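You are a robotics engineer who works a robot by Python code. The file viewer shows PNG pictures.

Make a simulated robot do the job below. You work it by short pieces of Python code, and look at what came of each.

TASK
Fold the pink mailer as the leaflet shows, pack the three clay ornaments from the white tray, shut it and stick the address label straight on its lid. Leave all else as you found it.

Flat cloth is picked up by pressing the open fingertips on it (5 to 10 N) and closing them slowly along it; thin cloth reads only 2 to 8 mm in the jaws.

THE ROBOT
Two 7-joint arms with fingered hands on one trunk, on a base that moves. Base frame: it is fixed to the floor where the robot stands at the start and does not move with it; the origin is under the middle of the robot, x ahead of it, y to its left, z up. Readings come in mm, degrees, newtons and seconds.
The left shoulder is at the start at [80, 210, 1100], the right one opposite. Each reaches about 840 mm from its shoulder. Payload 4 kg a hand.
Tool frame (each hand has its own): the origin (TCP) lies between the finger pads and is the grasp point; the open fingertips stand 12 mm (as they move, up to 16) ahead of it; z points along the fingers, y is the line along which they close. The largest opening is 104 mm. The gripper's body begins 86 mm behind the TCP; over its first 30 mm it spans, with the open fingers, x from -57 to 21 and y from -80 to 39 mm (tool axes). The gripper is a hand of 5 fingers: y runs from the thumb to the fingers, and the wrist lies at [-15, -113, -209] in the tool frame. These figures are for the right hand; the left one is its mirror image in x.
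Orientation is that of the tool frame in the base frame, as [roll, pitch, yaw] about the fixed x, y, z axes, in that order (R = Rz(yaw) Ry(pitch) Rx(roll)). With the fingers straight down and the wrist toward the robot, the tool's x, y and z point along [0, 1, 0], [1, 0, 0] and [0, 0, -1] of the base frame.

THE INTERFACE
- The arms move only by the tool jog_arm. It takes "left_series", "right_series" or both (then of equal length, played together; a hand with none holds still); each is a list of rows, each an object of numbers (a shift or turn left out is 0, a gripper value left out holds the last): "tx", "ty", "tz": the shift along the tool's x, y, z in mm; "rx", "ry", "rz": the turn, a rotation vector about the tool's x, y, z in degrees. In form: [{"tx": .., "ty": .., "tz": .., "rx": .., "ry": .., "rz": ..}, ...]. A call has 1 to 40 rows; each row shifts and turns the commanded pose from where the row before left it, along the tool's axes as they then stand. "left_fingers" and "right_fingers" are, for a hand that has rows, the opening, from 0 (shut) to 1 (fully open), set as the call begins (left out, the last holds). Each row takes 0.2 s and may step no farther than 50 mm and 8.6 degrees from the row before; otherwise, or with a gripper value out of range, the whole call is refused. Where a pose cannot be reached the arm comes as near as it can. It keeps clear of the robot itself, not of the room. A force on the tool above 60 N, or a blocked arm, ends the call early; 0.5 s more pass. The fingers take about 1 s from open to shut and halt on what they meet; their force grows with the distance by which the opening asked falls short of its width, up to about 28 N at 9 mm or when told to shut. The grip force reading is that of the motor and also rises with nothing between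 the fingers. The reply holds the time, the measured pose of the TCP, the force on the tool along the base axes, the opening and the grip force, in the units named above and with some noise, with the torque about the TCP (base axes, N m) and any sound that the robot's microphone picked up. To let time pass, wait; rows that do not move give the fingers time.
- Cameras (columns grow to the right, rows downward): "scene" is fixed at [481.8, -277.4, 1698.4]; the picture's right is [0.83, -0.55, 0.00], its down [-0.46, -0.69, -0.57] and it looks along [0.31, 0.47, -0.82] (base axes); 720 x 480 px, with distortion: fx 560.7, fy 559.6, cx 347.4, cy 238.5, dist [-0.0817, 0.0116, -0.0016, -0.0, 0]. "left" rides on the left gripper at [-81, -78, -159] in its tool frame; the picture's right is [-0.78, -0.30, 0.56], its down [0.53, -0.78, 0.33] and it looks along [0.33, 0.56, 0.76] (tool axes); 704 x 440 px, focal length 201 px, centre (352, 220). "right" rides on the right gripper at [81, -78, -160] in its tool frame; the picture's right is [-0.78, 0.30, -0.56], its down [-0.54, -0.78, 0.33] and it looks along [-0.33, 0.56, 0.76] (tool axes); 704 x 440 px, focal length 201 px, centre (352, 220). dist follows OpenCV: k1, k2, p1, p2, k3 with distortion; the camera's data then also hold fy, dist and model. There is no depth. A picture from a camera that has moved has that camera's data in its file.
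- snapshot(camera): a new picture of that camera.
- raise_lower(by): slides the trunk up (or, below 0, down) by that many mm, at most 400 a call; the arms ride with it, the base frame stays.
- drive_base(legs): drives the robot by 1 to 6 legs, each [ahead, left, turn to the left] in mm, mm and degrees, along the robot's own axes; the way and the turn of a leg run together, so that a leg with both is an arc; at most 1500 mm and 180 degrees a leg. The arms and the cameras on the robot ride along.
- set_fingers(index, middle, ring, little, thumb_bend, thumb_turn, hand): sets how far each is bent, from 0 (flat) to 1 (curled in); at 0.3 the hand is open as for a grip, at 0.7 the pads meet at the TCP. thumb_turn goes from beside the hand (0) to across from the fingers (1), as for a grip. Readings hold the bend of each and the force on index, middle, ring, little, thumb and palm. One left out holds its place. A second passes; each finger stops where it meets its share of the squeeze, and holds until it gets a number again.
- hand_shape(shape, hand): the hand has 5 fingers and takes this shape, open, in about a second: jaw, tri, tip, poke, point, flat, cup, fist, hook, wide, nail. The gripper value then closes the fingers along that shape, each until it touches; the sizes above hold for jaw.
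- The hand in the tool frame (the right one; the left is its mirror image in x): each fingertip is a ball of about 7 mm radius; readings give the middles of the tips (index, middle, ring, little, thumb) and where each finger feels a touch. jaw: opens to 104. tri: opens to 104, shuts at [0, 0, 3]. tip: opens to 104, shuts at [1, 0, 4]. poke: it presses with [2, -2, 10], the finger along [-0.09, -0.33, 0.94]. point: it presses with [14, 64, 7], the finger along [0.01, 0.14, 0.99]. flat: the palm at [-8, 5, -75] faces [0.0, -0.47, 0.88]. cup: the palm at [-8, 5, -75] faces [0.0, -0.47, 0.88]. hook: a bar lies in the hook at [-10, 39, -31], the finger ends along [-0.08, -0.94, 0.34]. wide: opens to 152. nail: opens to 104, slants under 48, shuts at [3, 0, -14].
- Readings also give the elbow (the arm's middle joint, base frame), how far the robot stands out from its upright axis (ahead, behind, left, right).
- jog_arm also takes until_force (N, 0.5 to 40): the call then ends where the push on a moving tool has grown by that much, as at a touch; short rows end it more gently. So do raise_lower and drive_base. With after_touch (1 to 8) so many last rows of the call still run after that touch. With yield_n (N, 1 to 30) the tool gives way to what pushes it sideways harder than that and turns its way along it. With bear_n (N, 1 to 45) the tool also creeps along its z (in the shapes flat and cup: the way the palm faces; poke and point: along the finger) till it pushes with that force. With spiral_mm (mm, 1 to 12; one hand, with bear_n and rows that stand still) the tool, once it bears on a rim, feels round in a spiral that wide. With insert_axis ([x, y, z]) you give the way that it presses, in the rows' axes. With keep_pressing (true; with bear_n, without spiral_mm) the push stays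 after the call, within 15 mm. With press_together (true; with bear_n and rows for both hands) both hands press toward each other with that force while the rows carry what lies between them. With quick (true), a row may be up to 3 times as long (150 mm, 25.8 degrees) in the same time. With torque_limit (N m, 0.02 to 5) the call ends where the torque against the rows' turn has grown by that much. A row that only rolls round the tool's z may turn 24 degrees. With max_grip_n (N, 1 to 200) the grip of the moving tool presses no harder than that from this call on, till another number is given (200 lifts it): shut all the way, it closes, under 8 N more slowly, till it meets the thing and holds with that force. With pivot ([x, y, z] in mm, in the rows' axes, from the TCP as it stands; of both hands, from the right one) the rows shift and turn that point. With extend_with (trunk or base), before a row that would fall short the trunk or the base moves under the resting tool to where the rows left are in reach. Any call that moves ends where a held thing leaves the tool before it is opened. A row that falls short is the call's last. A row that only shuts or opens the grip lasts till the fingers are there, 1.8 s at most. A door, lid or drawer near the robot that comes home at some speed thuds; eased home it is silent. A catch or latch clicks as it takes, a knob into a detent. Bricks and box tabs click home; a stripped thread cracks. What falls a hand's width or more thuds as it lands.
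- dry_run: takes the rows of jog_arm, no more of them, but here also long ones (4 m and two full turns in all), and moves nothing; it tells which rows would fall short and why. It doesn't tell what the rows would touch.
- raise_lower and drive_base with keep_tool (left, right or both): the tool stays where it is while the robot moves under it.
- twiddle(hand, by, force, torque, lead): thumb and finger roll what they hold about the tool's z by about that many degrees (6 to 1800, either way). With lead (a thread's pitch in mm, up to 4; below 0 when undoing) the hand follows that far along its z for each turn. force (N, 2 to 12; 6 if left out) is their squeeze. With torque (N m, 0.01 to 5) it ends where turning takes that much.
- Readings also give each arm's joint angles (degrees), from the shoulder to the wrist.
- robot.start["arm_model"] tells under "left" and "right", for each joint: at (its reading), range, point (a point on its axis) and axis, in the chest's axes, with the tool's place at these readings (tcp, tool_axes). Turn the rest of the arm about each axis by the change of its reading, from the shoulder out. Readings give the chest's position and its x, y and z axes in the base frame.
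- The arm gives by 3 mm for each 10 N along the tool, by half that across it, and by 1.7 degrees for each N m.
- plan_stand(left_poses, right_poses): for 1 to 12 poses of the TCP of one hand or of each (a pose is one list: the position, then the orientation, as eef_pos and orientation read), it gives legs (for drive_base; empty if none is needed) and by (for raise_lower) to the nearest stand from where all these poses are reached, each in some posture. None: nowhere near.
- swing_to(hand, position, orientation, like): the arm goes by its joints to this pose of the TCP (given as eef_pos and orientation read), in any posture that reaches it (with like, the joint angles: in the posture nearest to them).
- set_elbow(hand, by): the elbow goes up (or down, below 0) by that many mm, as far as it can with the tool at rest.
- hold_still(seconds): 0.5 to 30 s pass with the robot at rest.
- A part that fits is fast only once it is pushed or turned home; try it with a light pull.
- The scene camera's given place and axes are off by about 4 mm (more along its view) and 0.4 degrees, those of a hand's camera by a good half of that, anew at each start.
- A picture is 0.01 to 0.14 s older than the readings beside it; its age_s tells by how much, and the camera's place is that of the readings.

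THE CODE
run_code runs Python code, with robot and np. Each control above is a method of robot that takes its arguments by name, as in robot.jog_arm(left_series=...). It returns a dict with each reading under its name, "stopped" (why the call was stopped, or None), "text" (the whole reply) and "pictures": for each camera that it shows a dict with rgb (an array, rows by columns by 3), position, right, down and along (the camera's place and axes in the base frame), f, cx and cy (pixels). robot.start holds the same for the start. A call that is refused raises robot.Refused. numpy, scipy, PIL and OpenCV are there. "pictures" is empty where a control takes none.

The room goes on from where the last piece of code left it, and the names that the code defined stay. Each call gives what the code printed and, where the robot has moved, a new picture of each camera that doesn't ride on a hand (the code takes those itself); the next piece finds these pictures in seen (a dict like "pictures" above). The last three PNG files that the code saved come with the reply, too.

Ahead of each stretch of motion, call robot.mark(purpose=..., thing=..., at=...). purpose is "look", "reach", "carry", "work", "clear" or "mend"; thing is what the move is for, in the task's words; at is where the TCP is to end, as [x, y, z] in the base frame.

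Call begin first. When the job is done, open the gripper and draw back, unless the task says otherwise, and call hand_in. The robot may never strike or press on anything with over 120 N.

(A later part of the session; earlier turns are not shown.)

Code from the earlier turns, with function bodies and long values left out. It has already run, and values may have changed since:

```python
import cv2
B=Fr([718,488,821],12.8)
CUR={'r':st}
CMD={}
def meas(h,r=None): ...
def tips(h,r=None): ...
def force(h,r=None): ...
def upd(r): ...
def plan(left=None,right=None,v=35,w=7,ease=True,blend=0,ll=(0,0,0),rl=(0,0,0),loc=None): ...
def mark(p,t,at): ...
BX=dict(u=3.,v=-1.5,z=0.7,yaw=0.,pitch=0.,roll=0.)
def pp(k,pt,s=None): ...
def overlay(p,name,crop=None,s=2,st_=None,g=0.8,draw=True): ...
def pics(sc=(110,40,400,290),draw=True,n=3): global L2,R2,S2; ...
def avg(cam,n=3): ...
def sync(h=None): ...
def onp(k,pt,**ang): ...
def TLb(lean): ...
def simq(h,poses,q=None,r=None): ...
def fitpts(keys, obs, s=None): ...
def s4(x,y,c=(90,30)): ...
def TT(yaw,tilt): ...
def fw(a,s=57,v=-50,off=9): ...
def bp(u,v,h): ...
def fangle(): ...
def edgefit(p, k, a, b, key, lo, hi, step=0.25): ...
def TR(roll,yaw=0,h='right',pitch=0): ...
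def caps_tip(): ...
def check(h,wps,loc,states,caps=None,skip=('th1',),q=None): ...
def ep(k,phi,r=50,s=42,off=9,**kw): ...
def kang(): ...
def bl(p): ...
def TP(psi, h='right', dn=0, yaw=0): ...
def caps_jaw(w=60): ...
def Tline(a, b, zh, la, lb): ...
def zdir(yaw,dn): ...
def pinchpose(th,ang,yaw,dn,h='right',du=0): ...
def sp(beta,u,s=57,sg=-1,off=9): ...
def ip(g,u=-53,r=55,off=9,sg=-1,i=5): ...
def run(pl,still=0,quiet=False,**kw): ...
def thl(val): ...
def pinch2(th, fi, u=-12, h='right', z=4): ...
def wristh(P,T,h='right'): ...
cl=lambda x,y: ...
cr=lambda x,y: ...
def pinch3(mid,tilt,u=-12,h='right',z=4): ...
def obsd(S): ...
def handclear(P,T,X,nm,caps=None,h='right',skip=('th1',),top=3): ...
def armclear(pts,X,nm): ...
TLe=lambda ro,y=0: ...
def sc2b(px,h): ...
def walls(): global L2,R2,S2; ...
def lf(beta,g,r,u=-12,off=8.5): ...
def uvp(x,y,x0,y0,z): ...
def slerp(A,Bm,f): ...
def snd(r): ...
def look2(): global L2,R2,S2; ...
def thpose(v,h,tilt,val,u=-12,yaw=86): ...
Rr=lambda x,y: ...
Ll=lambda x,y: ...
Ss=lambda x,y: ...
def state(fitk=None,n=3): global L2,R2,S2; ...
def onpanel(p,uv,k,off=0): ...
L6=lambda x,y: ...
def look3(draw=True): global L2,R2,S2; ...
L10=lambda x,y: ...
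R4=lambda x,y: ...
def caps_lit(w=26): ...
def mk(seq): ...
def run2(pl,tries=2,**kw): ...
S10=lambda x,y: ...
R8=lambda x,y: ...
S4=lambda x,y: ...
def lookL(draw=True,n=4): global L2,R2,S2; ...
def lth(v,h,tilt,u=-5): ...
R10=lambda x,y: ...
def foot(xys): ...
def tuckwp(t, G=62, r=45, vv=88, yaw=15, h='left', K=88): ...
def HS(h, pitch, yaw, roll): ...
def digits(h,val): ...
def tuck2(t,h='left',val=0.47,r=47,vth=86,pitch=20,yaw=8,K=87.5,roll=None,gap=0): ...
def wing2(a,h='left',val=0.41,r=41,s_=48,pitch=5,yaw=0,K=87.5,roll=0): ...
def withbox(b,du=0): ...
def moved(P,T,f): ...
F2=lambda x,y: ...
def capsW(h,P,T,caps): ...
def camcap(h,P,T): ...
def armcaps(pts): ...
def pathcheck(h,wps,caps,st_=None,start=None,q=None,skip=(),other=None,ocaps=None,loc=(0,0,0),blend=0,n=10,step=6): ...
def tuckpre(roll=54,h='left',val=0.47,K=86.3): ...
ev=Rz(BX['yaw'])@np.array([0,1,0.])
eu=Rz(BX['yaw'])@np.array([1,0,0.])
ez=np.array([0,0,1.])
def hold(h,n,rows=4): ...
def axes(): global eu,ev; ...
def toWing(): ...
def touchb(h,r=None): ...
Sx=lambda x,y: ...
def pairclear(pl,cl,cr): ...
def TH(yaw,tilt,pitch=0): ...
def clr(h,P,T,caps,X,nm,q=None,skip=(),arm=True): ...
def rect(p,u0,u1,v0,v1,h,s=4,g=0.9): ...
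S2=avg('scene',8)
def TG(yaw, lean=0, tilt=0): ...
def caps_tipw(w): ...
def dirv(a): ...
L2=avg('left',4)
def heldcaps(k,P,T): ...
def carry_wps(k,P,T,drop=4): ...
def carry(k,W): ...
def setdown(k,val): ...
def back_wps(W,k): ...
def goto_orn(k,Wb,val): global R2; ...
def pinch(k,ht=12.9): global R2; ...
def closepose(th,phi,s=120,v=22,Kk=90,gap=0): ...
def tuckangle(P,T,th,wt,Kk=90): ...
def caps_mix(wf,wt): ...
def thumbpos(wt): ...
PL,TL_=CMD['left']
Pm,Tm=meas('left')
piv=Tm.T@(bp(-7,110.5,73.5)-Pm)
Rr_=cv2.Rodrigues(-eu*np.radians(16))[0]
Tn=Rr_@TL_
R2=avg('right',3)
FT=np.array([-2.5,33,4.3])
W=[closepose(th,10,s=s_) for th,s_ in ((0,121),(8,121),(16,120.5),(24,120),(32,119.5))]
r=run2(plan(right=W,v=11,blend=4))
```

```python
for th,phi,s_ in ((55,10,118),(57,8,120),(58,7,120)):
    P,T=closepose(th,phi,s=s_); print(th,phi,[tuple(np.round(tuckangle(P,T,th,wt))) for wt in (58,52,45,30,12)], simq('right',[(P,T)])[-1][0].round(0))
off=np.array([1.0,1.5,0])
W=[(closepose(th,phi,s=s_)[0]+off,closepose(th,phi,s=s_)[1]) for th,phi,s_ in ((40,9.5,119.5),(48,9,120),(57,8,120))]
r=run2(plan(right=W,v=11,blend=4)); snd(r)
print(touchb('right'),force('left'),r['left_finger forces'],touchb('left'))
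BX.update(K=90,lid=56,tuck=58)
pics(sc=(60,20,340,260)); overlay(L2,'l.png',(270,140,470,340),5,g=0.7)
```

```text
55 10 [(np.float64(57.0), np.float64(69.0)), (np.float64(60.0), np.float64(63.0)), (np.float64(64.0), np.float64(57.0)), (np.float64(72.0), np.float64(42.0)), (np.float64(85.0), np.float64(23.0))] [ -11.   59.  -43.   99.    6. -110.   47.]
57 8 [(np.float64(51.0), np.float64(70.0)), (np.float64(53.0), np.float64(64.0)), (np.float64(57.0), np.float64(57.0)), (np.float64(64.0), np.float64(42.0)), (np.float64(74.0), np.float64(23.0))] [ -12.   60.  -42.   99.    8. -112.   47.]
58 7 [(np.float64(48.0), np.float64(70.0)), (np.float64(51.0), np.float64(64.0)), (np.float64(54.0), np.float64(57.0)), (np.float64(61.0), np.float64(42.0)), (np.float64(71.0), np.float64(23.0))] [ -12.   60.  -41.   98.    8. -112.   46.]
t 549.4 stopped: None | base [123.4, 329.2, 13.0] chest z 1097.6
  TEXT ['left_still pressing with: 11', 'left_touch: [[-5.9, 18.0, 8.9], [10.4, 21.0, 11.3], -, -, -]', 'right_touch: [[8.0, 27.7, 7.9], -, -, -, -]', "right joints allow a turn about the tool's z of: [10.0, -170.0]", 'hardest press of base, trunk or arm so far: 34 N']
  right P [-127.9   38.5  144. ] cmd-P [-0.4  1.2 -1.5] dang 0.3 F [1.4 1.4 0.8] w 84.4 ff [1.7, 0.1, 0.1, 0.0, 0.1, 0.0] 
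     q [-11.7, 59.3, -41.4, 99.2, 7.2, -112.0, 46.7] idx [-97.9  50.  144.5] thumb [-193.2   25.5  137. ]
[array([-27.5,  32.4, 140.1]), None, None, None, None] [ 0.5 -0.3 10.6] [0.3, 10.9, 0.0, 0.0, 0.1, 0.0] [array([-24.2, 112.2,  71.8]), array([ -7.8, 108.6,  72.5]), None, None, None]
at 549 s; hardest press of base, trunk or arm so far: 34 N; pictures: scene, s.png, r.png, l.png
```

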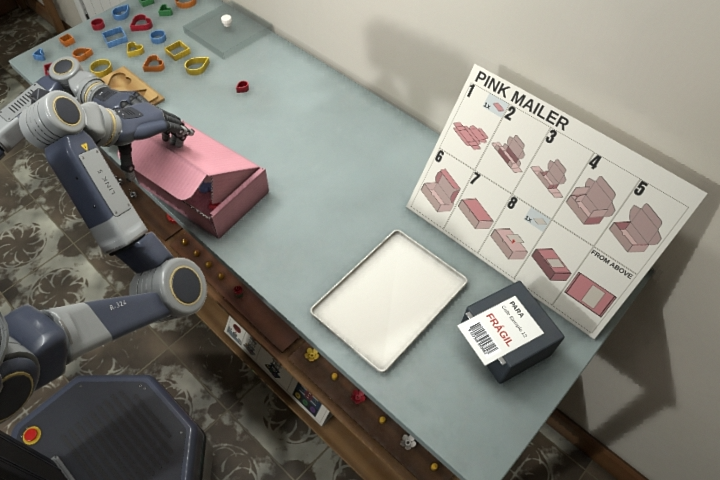

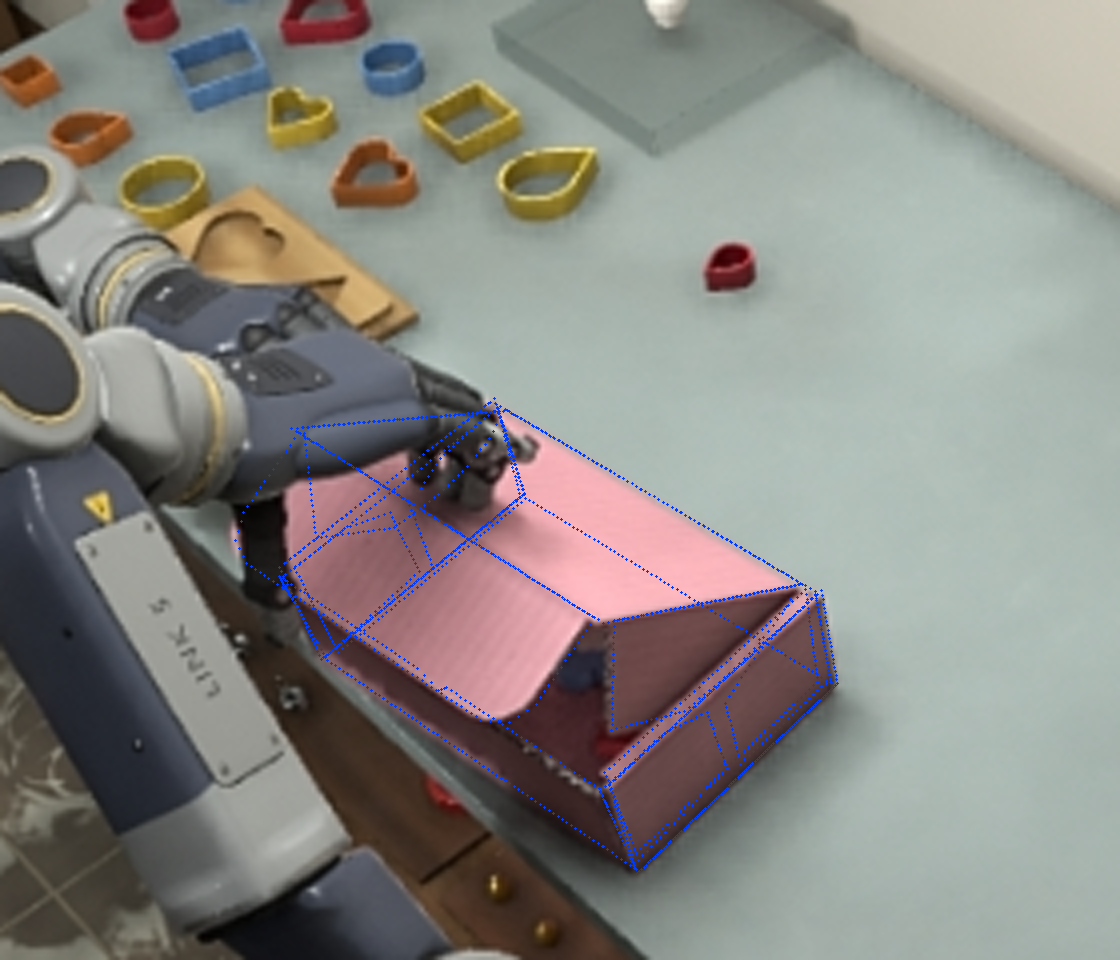

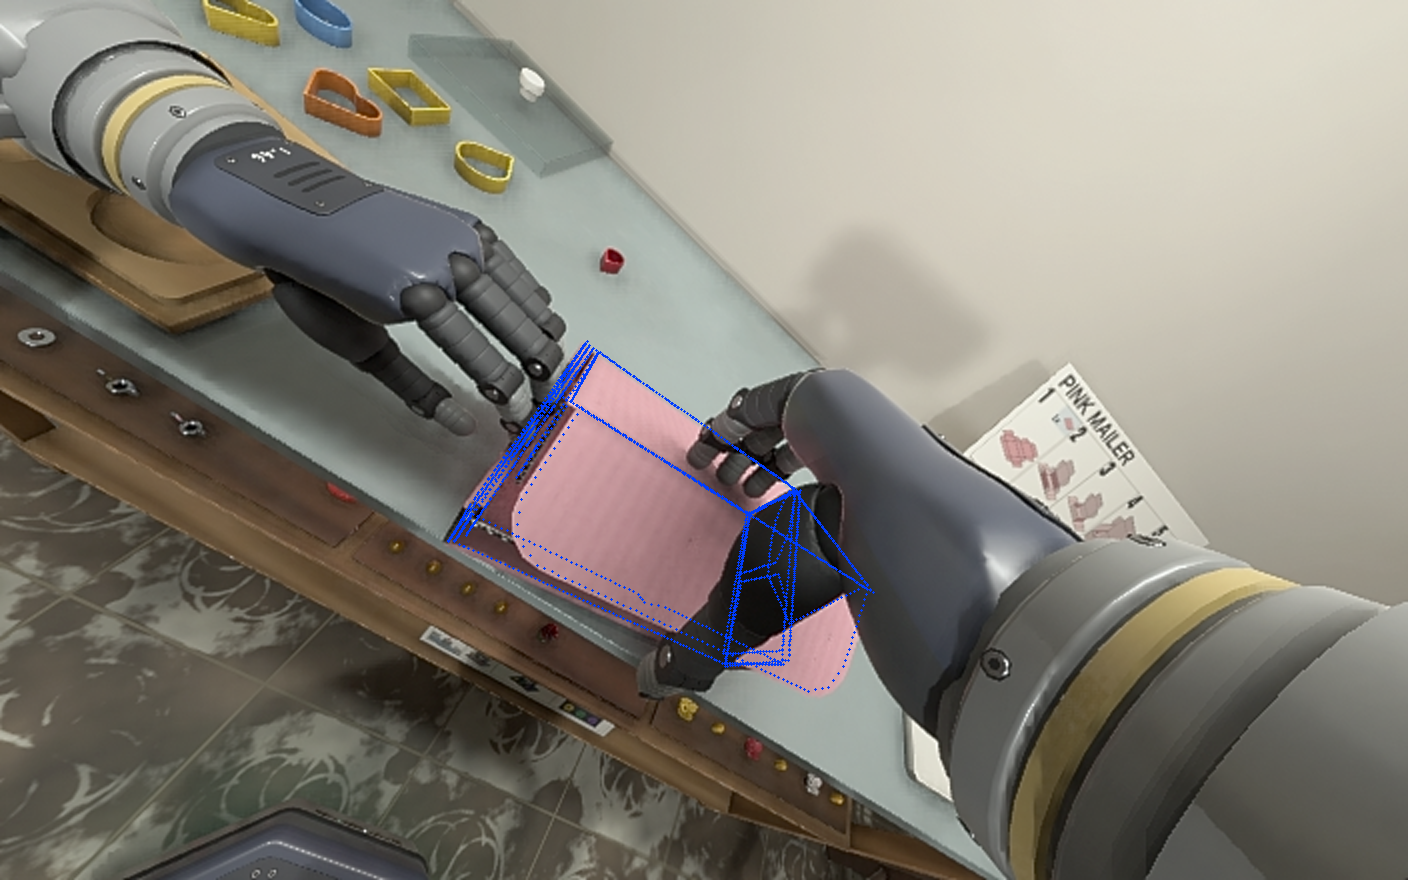

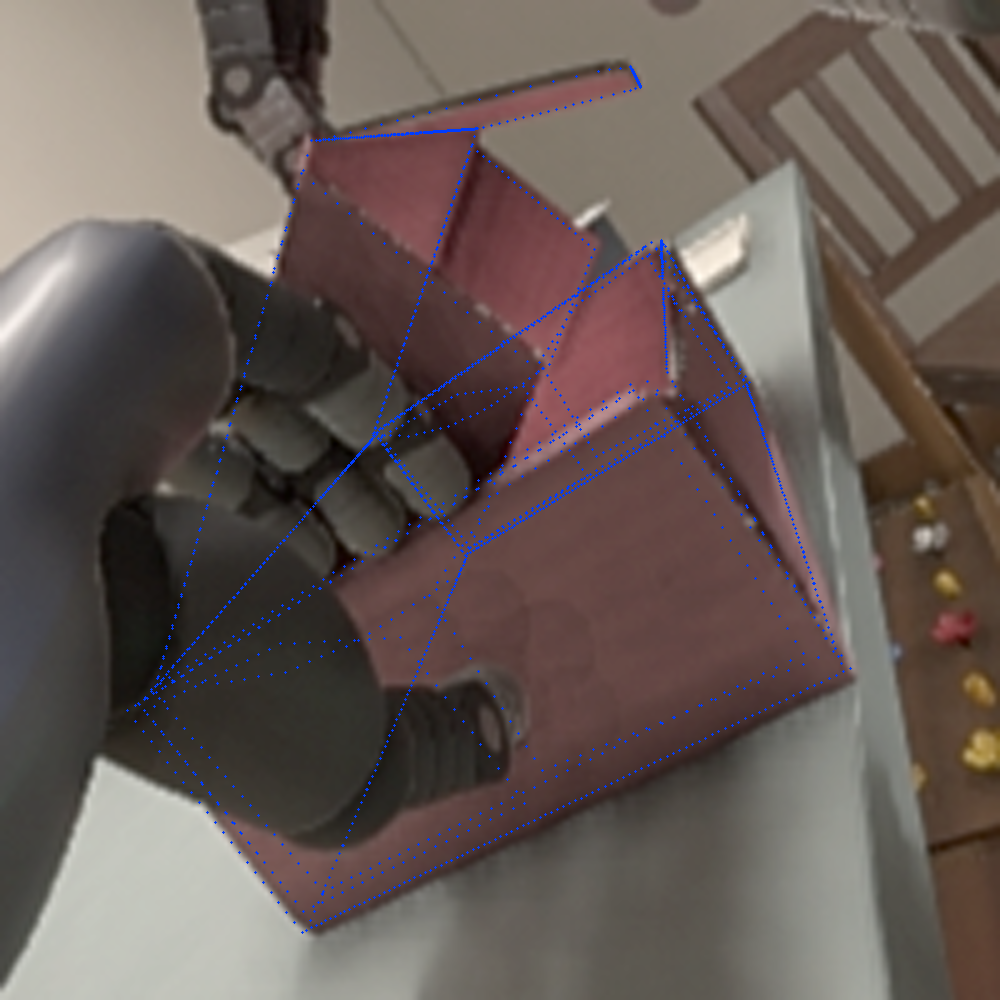

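```python
mark('work','tuck flap, guide it inside the front wall',closepose(60,38,s=118)[0])
r=upd(robot.set_fingers(thumb_bend=0.68,hand='right')); snd(r); print(np.array(r['right_fingertips']),r['right_finger forces'],touchb('right'),r['stopped'])
for th,phi,s_ in ((57,20,119),(57,30,118),(58,36,118),(60,40,118),(64,42,118),(68,44,118)):
    P,T=closepose(th,phi,s=s_); t,rr=tuckangle(P,T,th,10); print(th,phi,round(t),round(rr),bl(onp('tuck',(344,0),K=90,lid=th,tuck=t)).round(0))
if not r['stopped']:
    W=[(closepose(th,phi,s=s_)[0]+off,closepose(th,phi,s=s_)[1]) for th,phi,s_ in ((57,20,119),(57,30,118),(58,36,118))]
    r=run2(plan(right=W,v=11,w=4.5,blend=4)); snd(r)
    print(touchb('right'),force('left'),np.array(r['right_fingertips'])[[0,4]])
BX.update(K=89,lid=58,tuck=104)
pics(sc=(60,20,340,260)); overlay(L2,'l.png',(270,140,470,340),5,g=0.7)
```

```text
[[  3.8  32.4   2.4]
 [-12.2  35.    5. ]
 [-27.4  33.    0. ]
 [-43.3  57.2 -19.5]
 [  3.3  -0.7   0.8]] [0.5, 2.9, 0.0, 0.0, 4.3, 0.1] [array([-29.4,  31.1, 141.9]), array([-24.4,  12.7, 137. ]), None, None, array([-54.7,  28.4, 139.2])] None
57 20 96 24 [-74.   0.  89.]
57 30 110 27 [-60.  -0.  84.]
58 36 115 29 [-55.   0.  80.]
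60 40 117 30 [-53.   0.  76.]
64 42 115 29 [-55.  -0.  67.]
68 44 113 29 [-57.  -0.  58.]
t 551.5 stopped: stopped in row 1 (right hand): the held thing left the tool; the commanded pose is now the measured one | base [123.4, 329.2, 13.0] chest z 1098.7
  TEXT ['left_still pressing with: 11', 'left_touch: [-, [10.5, 20.8, 12.3], -, -, -]', 'right_touch: [[6.2, 29.0, 9.8], [-13.3, 30.1, 10.1], -, -, [0.6, -12.5, 10.3]]', "right joints allow a turn about the tool's z of: [10.0, -170.0]", 'hardest press of base, trunk or arm so far: 34 N', 'stopped in row 1 (right hand): the held thing left the tool; the commanded pose is now the measured one']
  right P [-129.9   40.6  144.1] cmd-P [  6.1  -0.3 -20. ] dang 27.9 F [-1.4 -0.2  2.5] w 31.0 ff [0.5, 0.4, 0.0, 0.1, 2.4, 0.0] 
     q [-11.8, 59.4, -41.4, 99.2, 7.3, -112.2, 46.5] idx [-97.9  50.5 144.4] thumb [-141.2   37.5  141.7]
!! stopped: stopped in row 1 (right hand): the held thing left the tool; the commanded pose is now the measured one
t 553.4 stopped: None | base [123.4, 329.2, 13.0] chest z 1098.9
  TEXT ['left_still pressing with: 11', 'left_touch: [-, [11.2, 21.0, 11.9], -, -, -]', 'right_touch: [[5.6, 25.9, 7.4], [-9.6, 25.4, 6.6], -, -, [-0.3, 0.1, 6.8]]', "right joints allow a turn about the tool's z of: [170.0, -260.0]", 'hardest press of base, trunk or arm so far: 34 N']
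  right P [-125.9   39.1  125.6] cmd-P [ 2.   1.3 -1.5] dang 0.4 F [-4.2 -1.5  3.7] w 18.6 ff [0.4, 0.9, 0.1, 0.0, 6.1, 0.0] 
     q [-1.0, 42.5, -63.7, 111.9, -23.9, -91.4, 55.5] idx [-98.   48.3 141.3] thumb [-127.8   37.4  126.8]
[array([-28.7,  30.5, 134.9]), array([-29.5,  15.3, 135.1]), None, None, array([-49.9,  24.6, 120.2])] [2.5 1.8 9.5] [[ 5.7 32.5  4.3]
 [-1.4 -1.  -2.2]]
at 553 s; hardest press of base, trunk or arm so far: 34 N; pictures: scene, s.png, r.png, l.png
```

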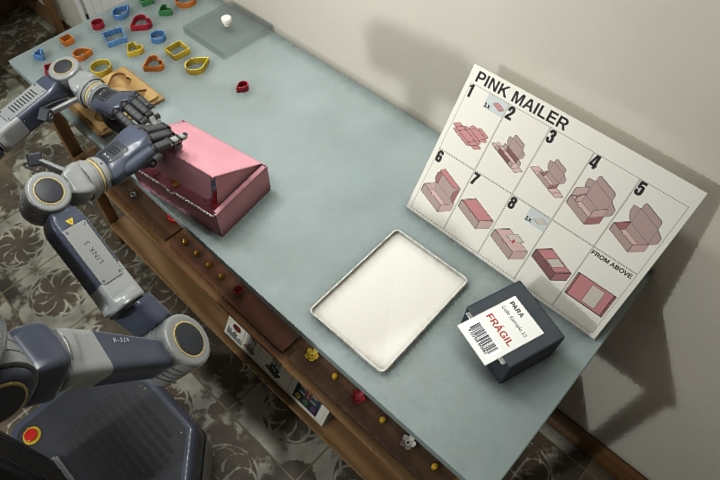

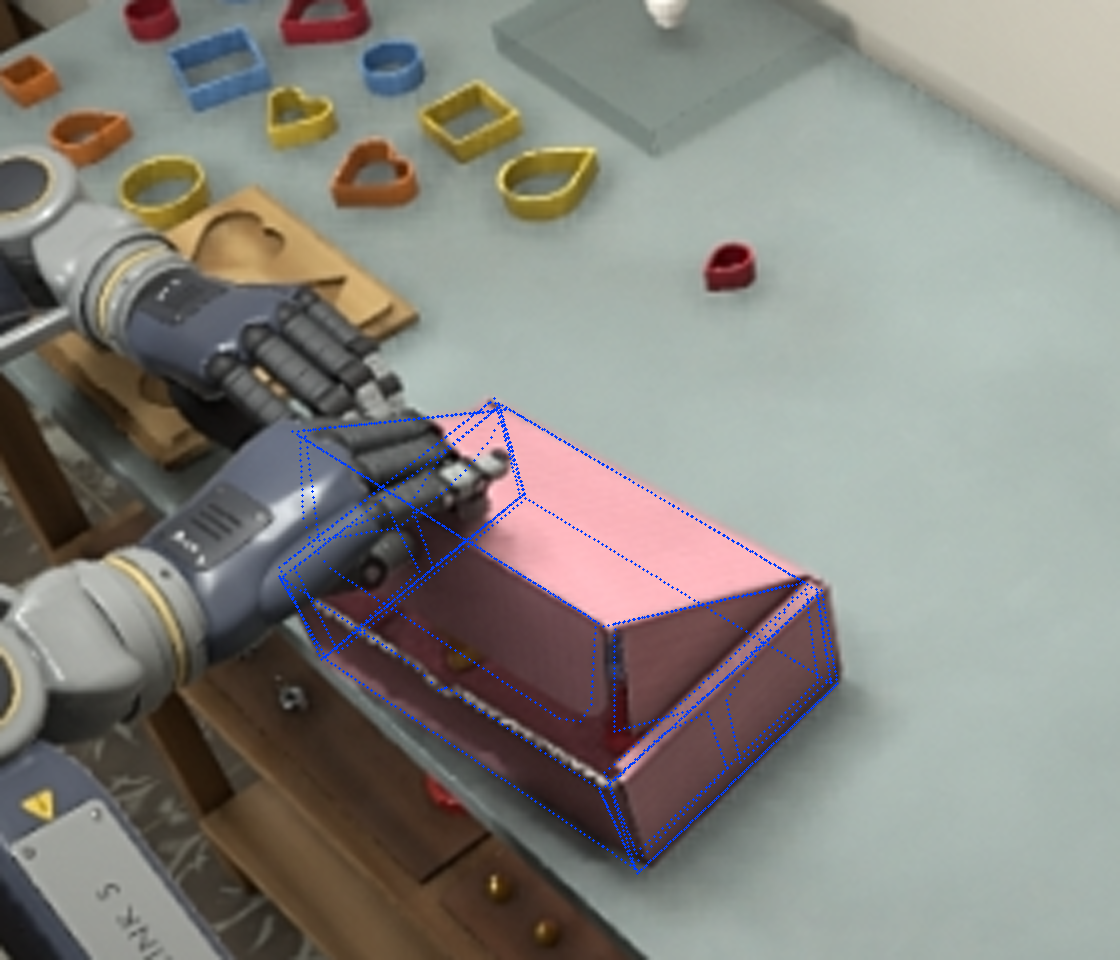

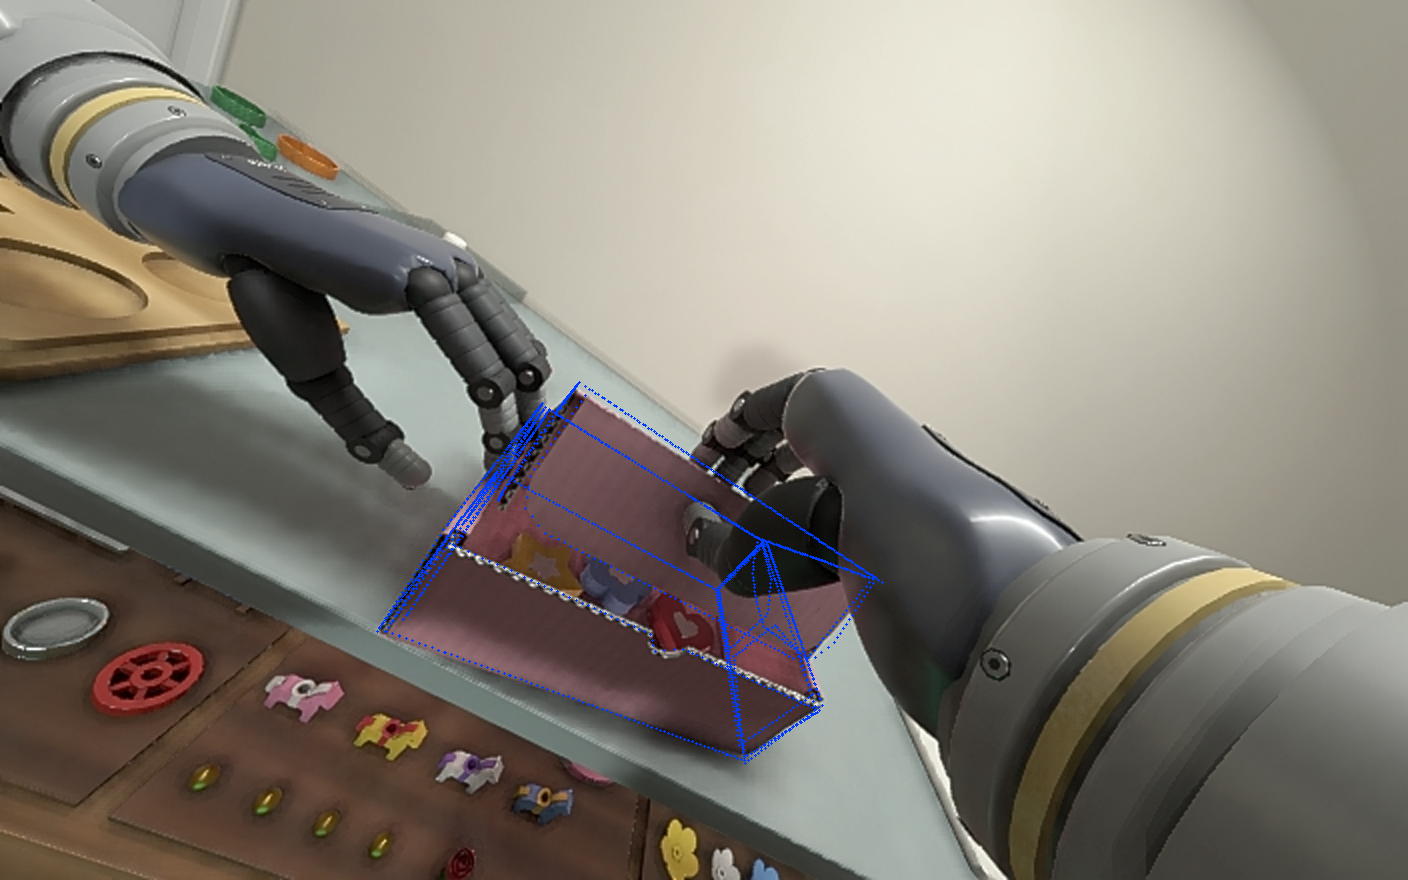

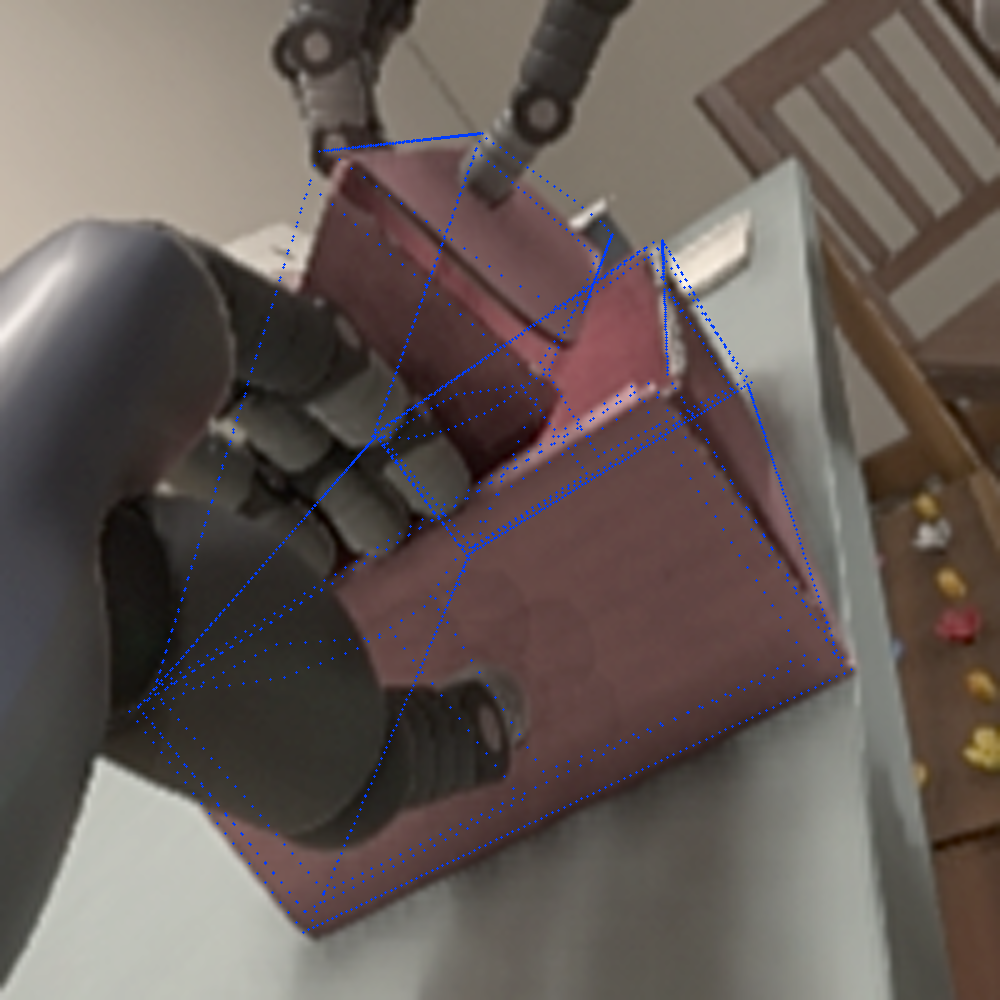

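```python
Lx=lambda x,y: uvp(x,y,270,140,5)
obs=[(S2,Sx(611,783),'F',[(-140.5,-110)]),(S2,Sx(642,868),'floor',[(-72.5,-114)]),(S2,Sx(841,680),'floor',[(72.5,-114)]),(S2,Sx(610,627),'lid',[(280,-102)]),(S2,Sx(808,578),'lid',[(140.5,-102)]),(S2,Sx(503,404),'lid',[(140.5,102)]),
(S2,Sx(520,690),'tuck',[(344,-78),(344,78)]),(R2,F2(600,566),'tuck',[(344,-78),(344,78)]),(R2,F2(450,545),'F',[(-140.5,110)]),(R2,F2(820,703),'F',[(-140.5,-110)]),(R2,F2(381,628),'floor',[(-72.5,114)]),(R2,F2(745,758),'floor',[(-72.5,-114)]),
(L2,Lx(346,157),'lid',[(280,102)]),(L2,Lx(853,668),'floor',[(-72.5,114)]),(L2,Lx(314,938),'floor',[(72.5,114)]),(L2,Lx(500,295),'tuck',[(280,97),(325,97)]),(L2,Lx(585,300),'tuck',[(344,-78),(344,78)]),(L2,Lx(678,394),'F',[(-140.5,110)])]
fitpts(['u','v','yaw','F','K','lid','tuck'],obs); axes()
print('tip',bl(pp('tuck',[(344,0)])[0]),'F top',bl(pp('F',[(-140.5,30)])[0]),'crease',bl(pp('lid',[(280,0)])[0]), bl(tips('right')).round(1))
overlay(S2,'s.png',(120,110,280,250),7,g=0.9); overlay(L2,'l.png',(270,140,470,340),5,g=0.7); overlay(R2,'r.png',(170,170,450,400),4,g=0.7)
```

```text
fitpts {'u': -67.4, 'v': 21.2, 'yaw': 8.3, 'F': 86.1, 'K': 89.2, 'lid': 59.6, 'tuck': 108.1} res [-0.7  0.4  1.4  0.5  0.1 -0.2 -0.3  1.2 -0.3 -0.2  1.   1.2 -1.3 -0.8 -0.3 -1.2 -0.6  0.6 -1.3  1.8  0.9 -0.7 -0.7  0.2 -0.6  0.2 -2.1 -0.   0.6  1.7 -2.2 -4.2]
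tip [-61.4   0.   79.7] F top [-76.2  30.   69.7] crease [-47.   0. 142.] [[-26.4  31.2 141.3]
 [-27.9  15.5 140.5]
 [-29.   -1.9 144.9]
 [-21.2 -18.  174.8]
 [-57.4  24.7 126.8]]
at 553 s; hardest press of base, trunk or arm so far: 34 N; pictures: s.png, l.png, r.png
```

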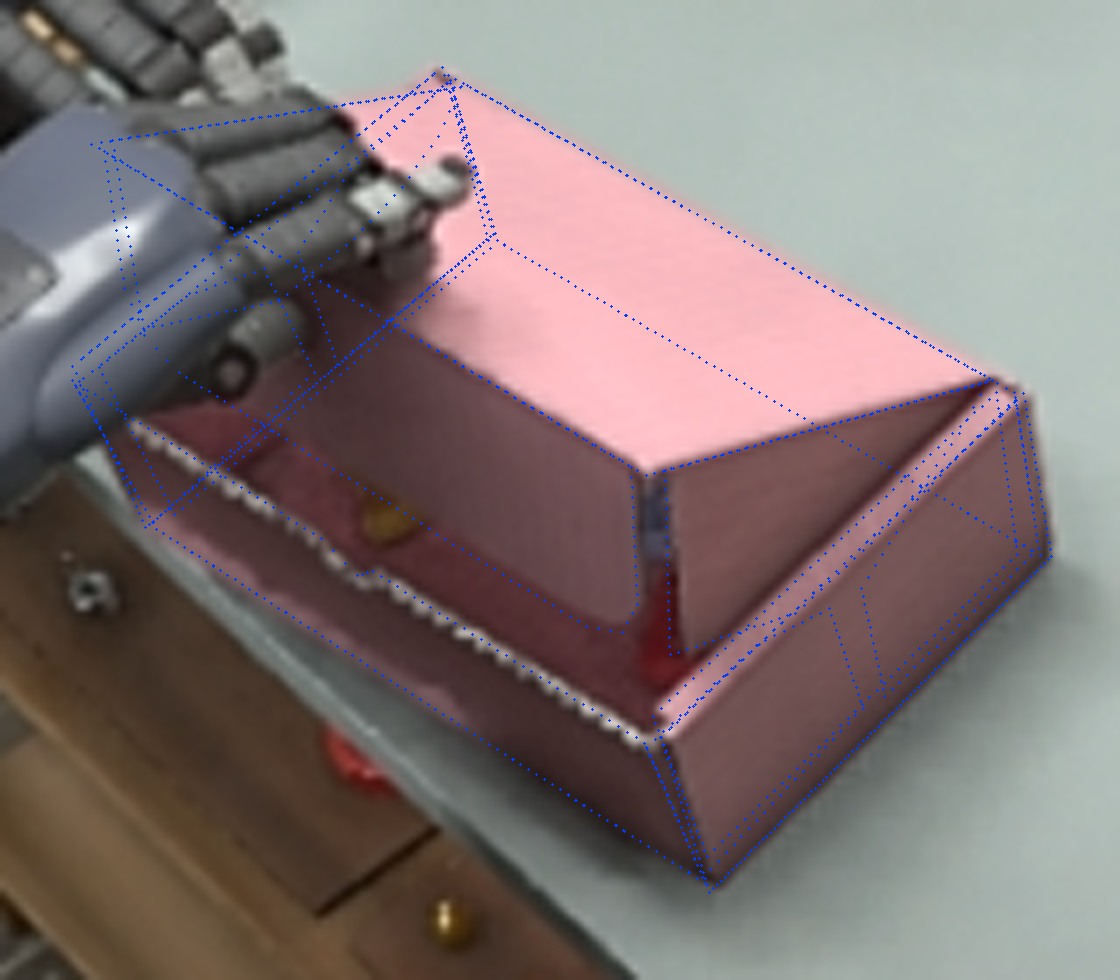

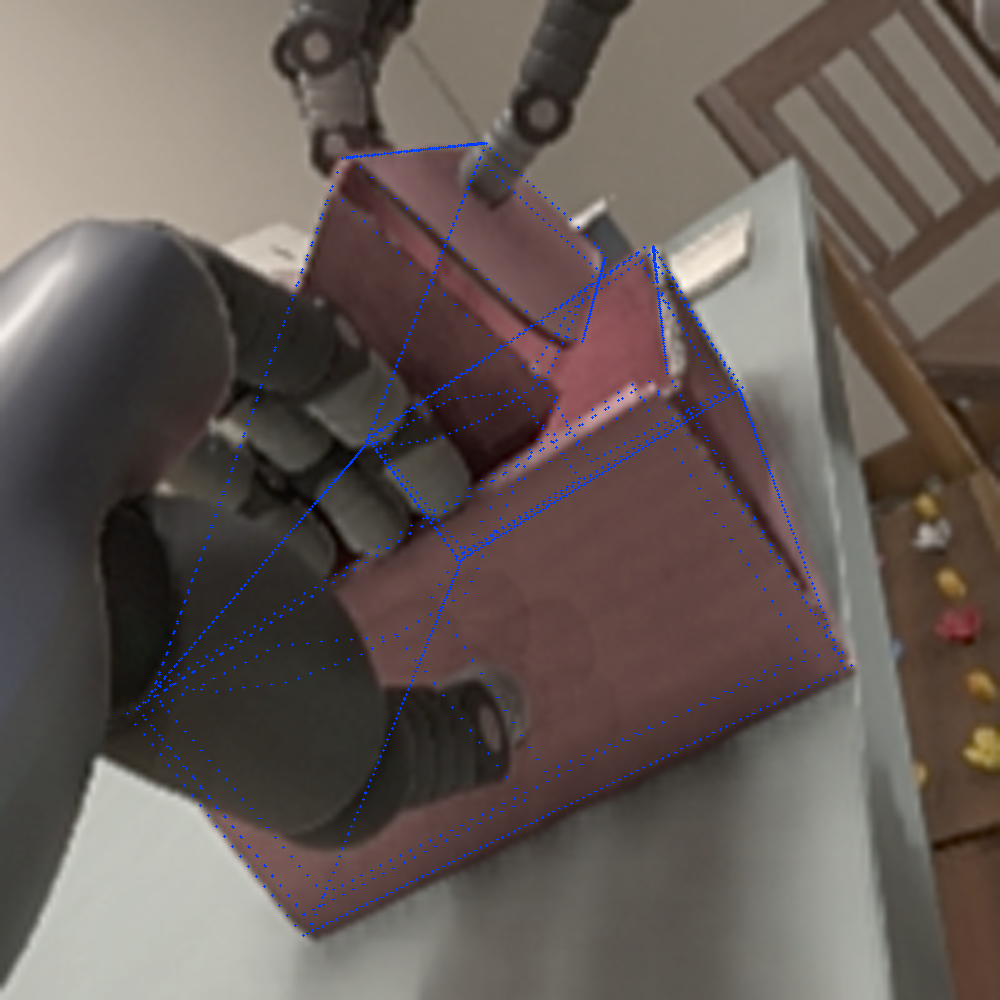

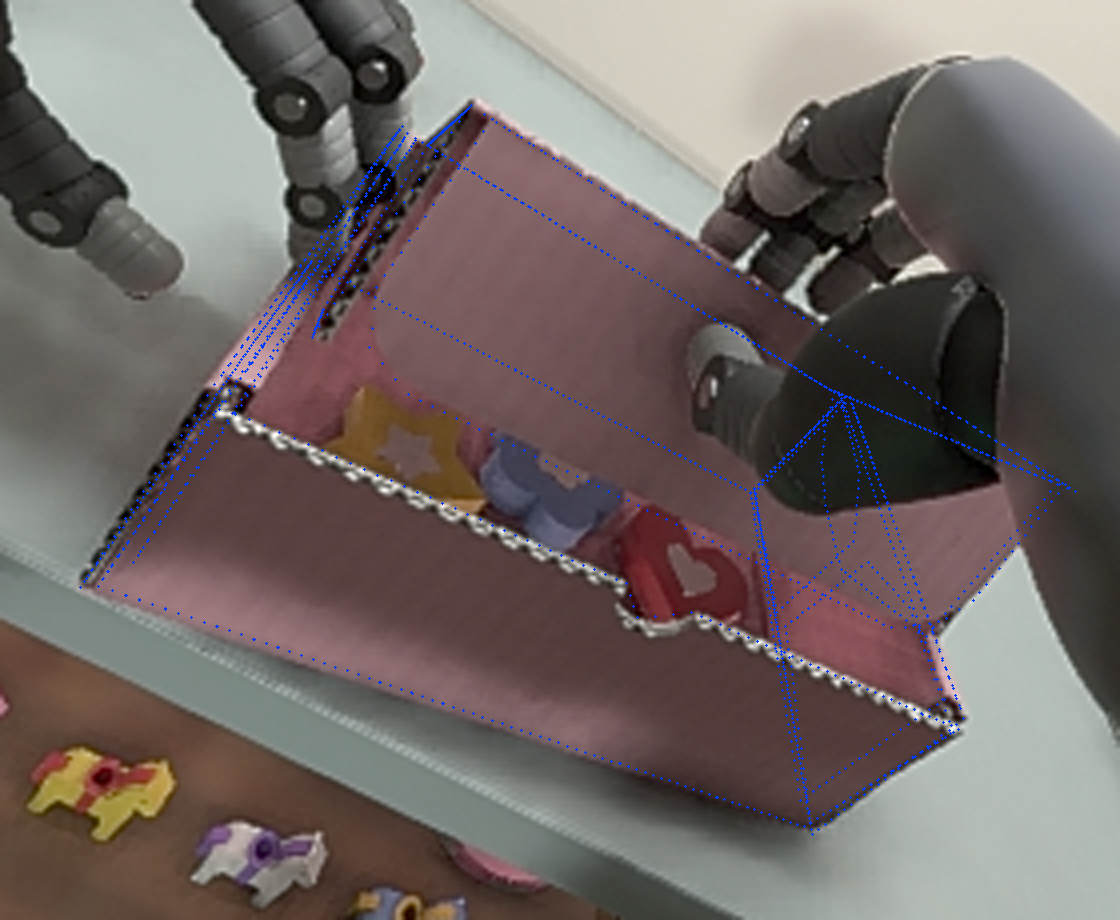

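```python
P,T=CMD['right']; H=pp('lid',[(140.5,0)])[0]; f0=P+T@FT
def lidrot(d,dphi,f0=f0,T=T,H=H):
    Rm=cv2.Rodrigues(-ev*np.radians(d))[0]; Rt=cv2.Rodrigues(-ev*np.radians(dphi))[0]
    f=H+Rm@(f0-H); Tn=Rt@T; return (f-Tn@FT,Tn)
W=[lidrot(4,3.6),lidrot(8,7),lidrot(12,9.5),lidrot(16,11)]
print([bl(w[0]+w[1]@FT).round(0) for w in W],[bl(w[0]+w[1]@np.array([-1.4,-1,-2.2])).round(0) for w in W])
mark('work','lid of the mailer, shut',W[-1][0])
r=run2(plan(right=W,v=6,blend=3)); snd(r)
print(touchb('right'),force('left'),np.array(r['right_fingertips'])[[0,4]])
BX.update(lid=75.5,tuck=103)
R2=avg('right',3); L2=avg('left',3); S2=avg('scene',3)
overlay(S2,'s.png',(120,110,280,250),7,g=0.9); overlay(L2,'l.png',(270,140,470,340),5,g=0.7); overlay(R2,'r.png',(170,170,450,400),4,g=0.7)
```

```text
[array([-29.,  24., 133.]), array([-33.,  24., 126.]), array([-36.,  24., 118.]), array([-40.,  24., 111.])] [array([-59.,  26., 117.]), array([-62.,  26., 108.]), array([-65.,  26.,  99.]), array([-68.,  26.,  90.])]
t 555.4 stopped: None | base [123.4, 329.2, 13.0] chest z 1098.9
  TEXT ['left_still pressing with: 11', 'left_touch: [-, [13.3, 20.8, 11.1], -, -, -]', 'right_touch: [[5.9, 25.9, 7.2], [-10.0, 26.2, 6.8], -, -, [0.3, 0.1, 7.3]]', "right joints allow a turn about the tool's z of: [170.0, -110.0]", 'hardest press of base, trunk or arm so far: 34 N']
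  right P [-137.7   37.1   90.2] cmd-P [ 1.9  1.5 -0.6] dang 0.2 F [-4.4 -2.5  2.8] w 19.6 ff [0.8, 1.3, 0.0, 0.1, 5.0, 0.0] 
     q [8.9, 30.2, -79.0, 110.8, -45.9, -79.2, 65.0] idx [-113.3   45.9  111. ] thumb [-139.1   36.3   89.8]
[array([-44.2,  31.3, 104.2]), array([-44.6,  15.4, 104.6]), None, None, array([-61.9,  26.1,  85.3])] [ 1.6  1.6 10.2] [[ 5.7 32.5  4.3]
 [-0.6 -1.3 -0.8]]
at 555 s; hardest press of base, trunk or arm so far: 34 N; pictures: scene, s.png, l.png, r.png
```

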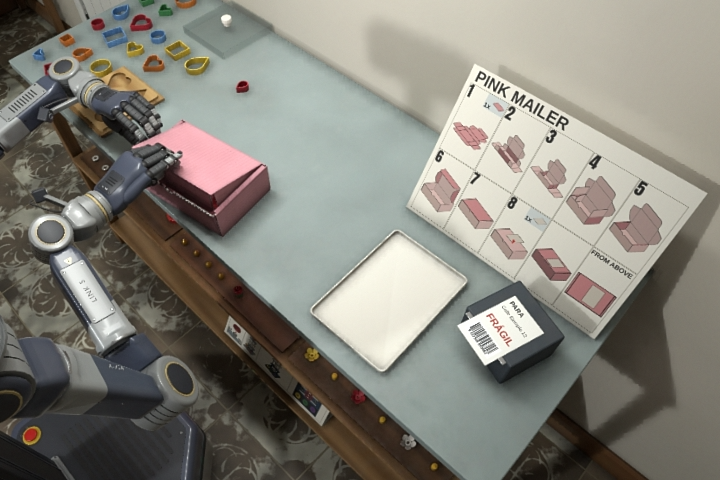

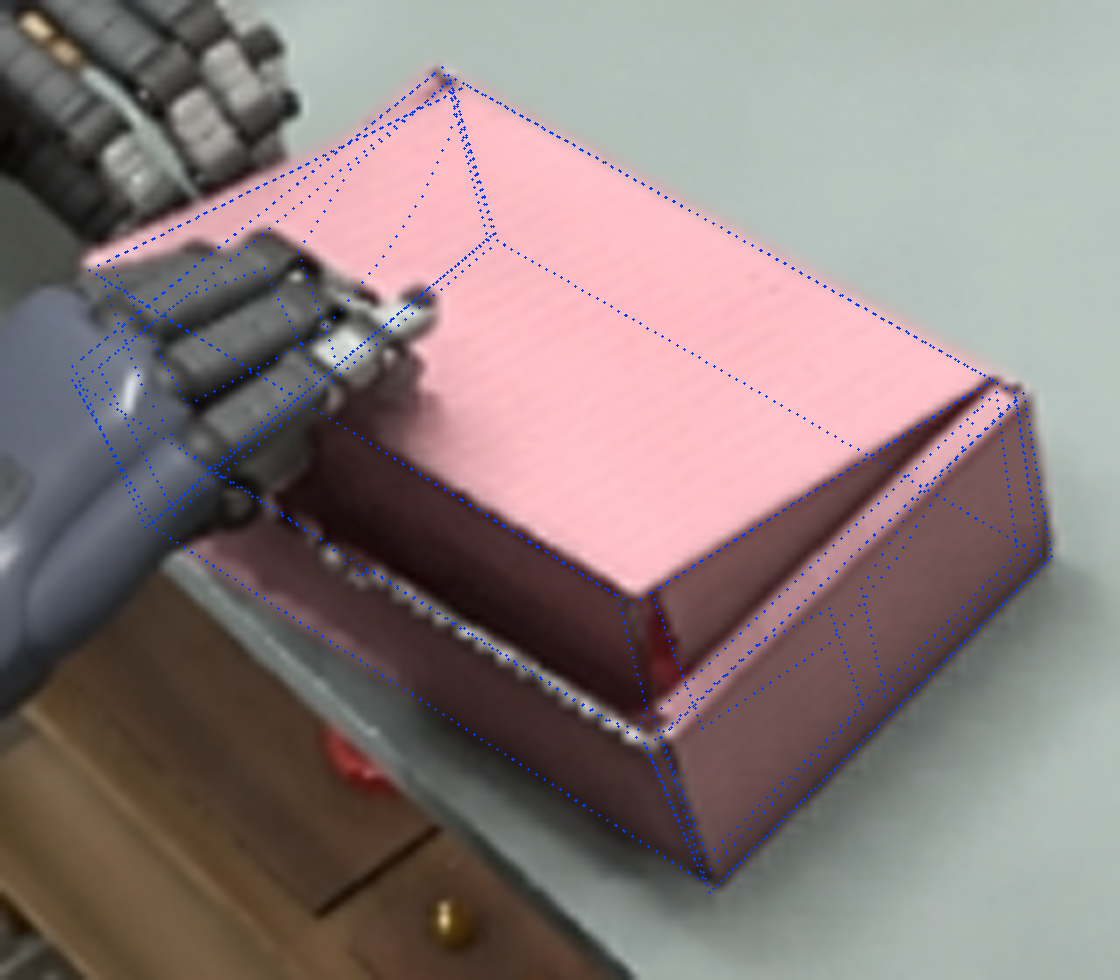

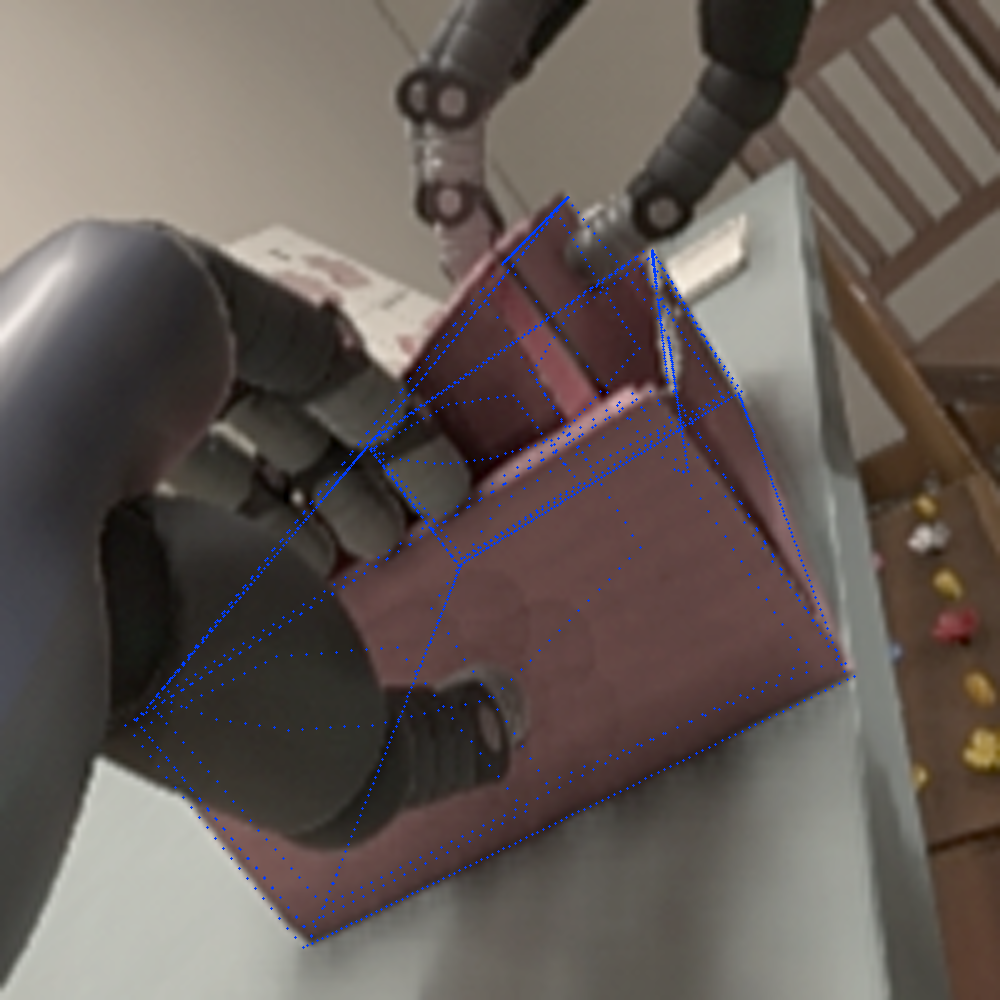

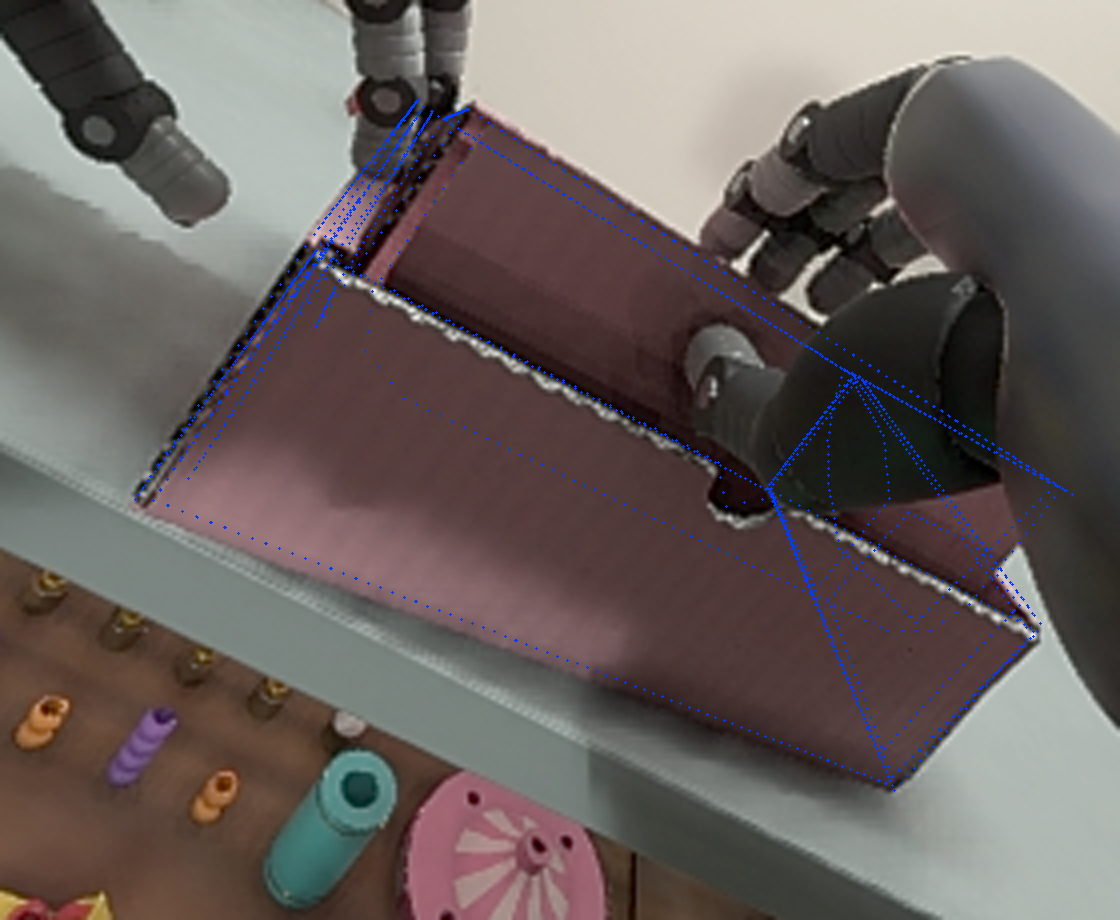

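```python
P,T=CMD['right']; f1=P+T@FT
Tn=cv2.Rodrigues(ev*np.radians(24))[0]@T
mark('work','lid of the mailer, press home',f1-Tn@FT-ez*33)
r=run2(plan(right=[(f1-eu*1.0-ez*1.5,Tn)],w=6,loc=FT)); snd(r); print(touchb('right'))
r=upd(robot.set_fingers(thumb_bend=0.42,hand='right')); snd(r); print(bl(tips('right')).round(1),r['right_finger forces'],r['stopped'])
if r['stopped']: sync('right')
BX.update(tuck=96)
R2=avg('right',3); L2=avg('left',3); S2=avg('scene',3)
overlay(S2,'s.png',(120,110,280,250),7,g=0.9); overlay(L2,'l.png',(270,140,470,340),5,g=0.7); overlay(R2,'r.png',(170,170,450,400),4,g=0.7)
```

```text
t 557.0 stopped: stopped in row 5 (right hand): the held thing left the tool; the commanded pose is now the measured one | base [123.4, 329.2, 13.0] chest z 1098.8
  TEXT ['left_still pressing with: 11', 'left_touch: [-, [11.9, 22.0, 12.0], -, -, -]', 'right_touch: [[6.0, 28.5, 8.6], [-14.0, 32.7, 10.6], -, -, -]', "right joints allow a turn about the tool's z of: [170.0, -250.0]", 'hardest press of base, trunk or arm so far: 34 N', 'stopped in row 5 (right hand): the held thing left the tool; the commanded pose is now the measured one']
  right P [-143.    37.4   99.7] cmd-P [-0.2  0.1  0.6] dang 1.3 F [ 1.6 -1.   0.6] w 18.4 ff [0.4, 0.7, 0.0, 0.1, 0.1, 0.0] 
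     q [-4.7, 43.6, -57.8, 110.8, -14.1, -99.3, 52.5] idx [-111.2   47.   110.1] thumb [-143.2   37.7  101.5]
!! stopped: stopped in row 5 (right hand): the held thing left the tool; the commanded pose is now the measured one
t 557.7 stopped: None | base [123.4, 329.2, 13.0] chest z 1098.8
  TEXT ['left_still pressing with: 11', 'left_touch: [-, [13.3, 22.5, 12.1], -, -, -]', 'right_touch: [-, [-12.7, 30.2, 10.9], -, -, -]', "right joints allow a turn about the tool's z of: [170.0, -250.0]", 'hardest press of base, trunk or arm so far: 34 N']
  right P [-143.3   38.4  100.9] cmd-P [ 0.1 -0.9 -0.6] dang 0.4 F [2.  1.3 1.8] w 16.5 ff [0.2, 2.6, 0.0, 0.1, 0.1, 0.2] 
     q [-5.3, 44.2, -56.9, 110.5, -12.9, -100.0, 52.2] idx [-113.5   47.4  109.3] thumb [-143.4   38.7  102.7]
[None, array([-40.8,  14.6, 103. ]), None, None, None]
[[ -40.2   32.3  108.8]
 [ -39.8   15.6  108.8]
 [ -42.3   -0.9  112.3]
 [ -28.1  -17.   139.9]
 [-111.3   21.7   80. ]] [0.1, 0.0, 0.0, 0.1, 0.0, 0.0] None
at 560 s; hardest press of base, trunk or arm so far: 34 N; pictures: scene, s.png, l.png, r.png
```

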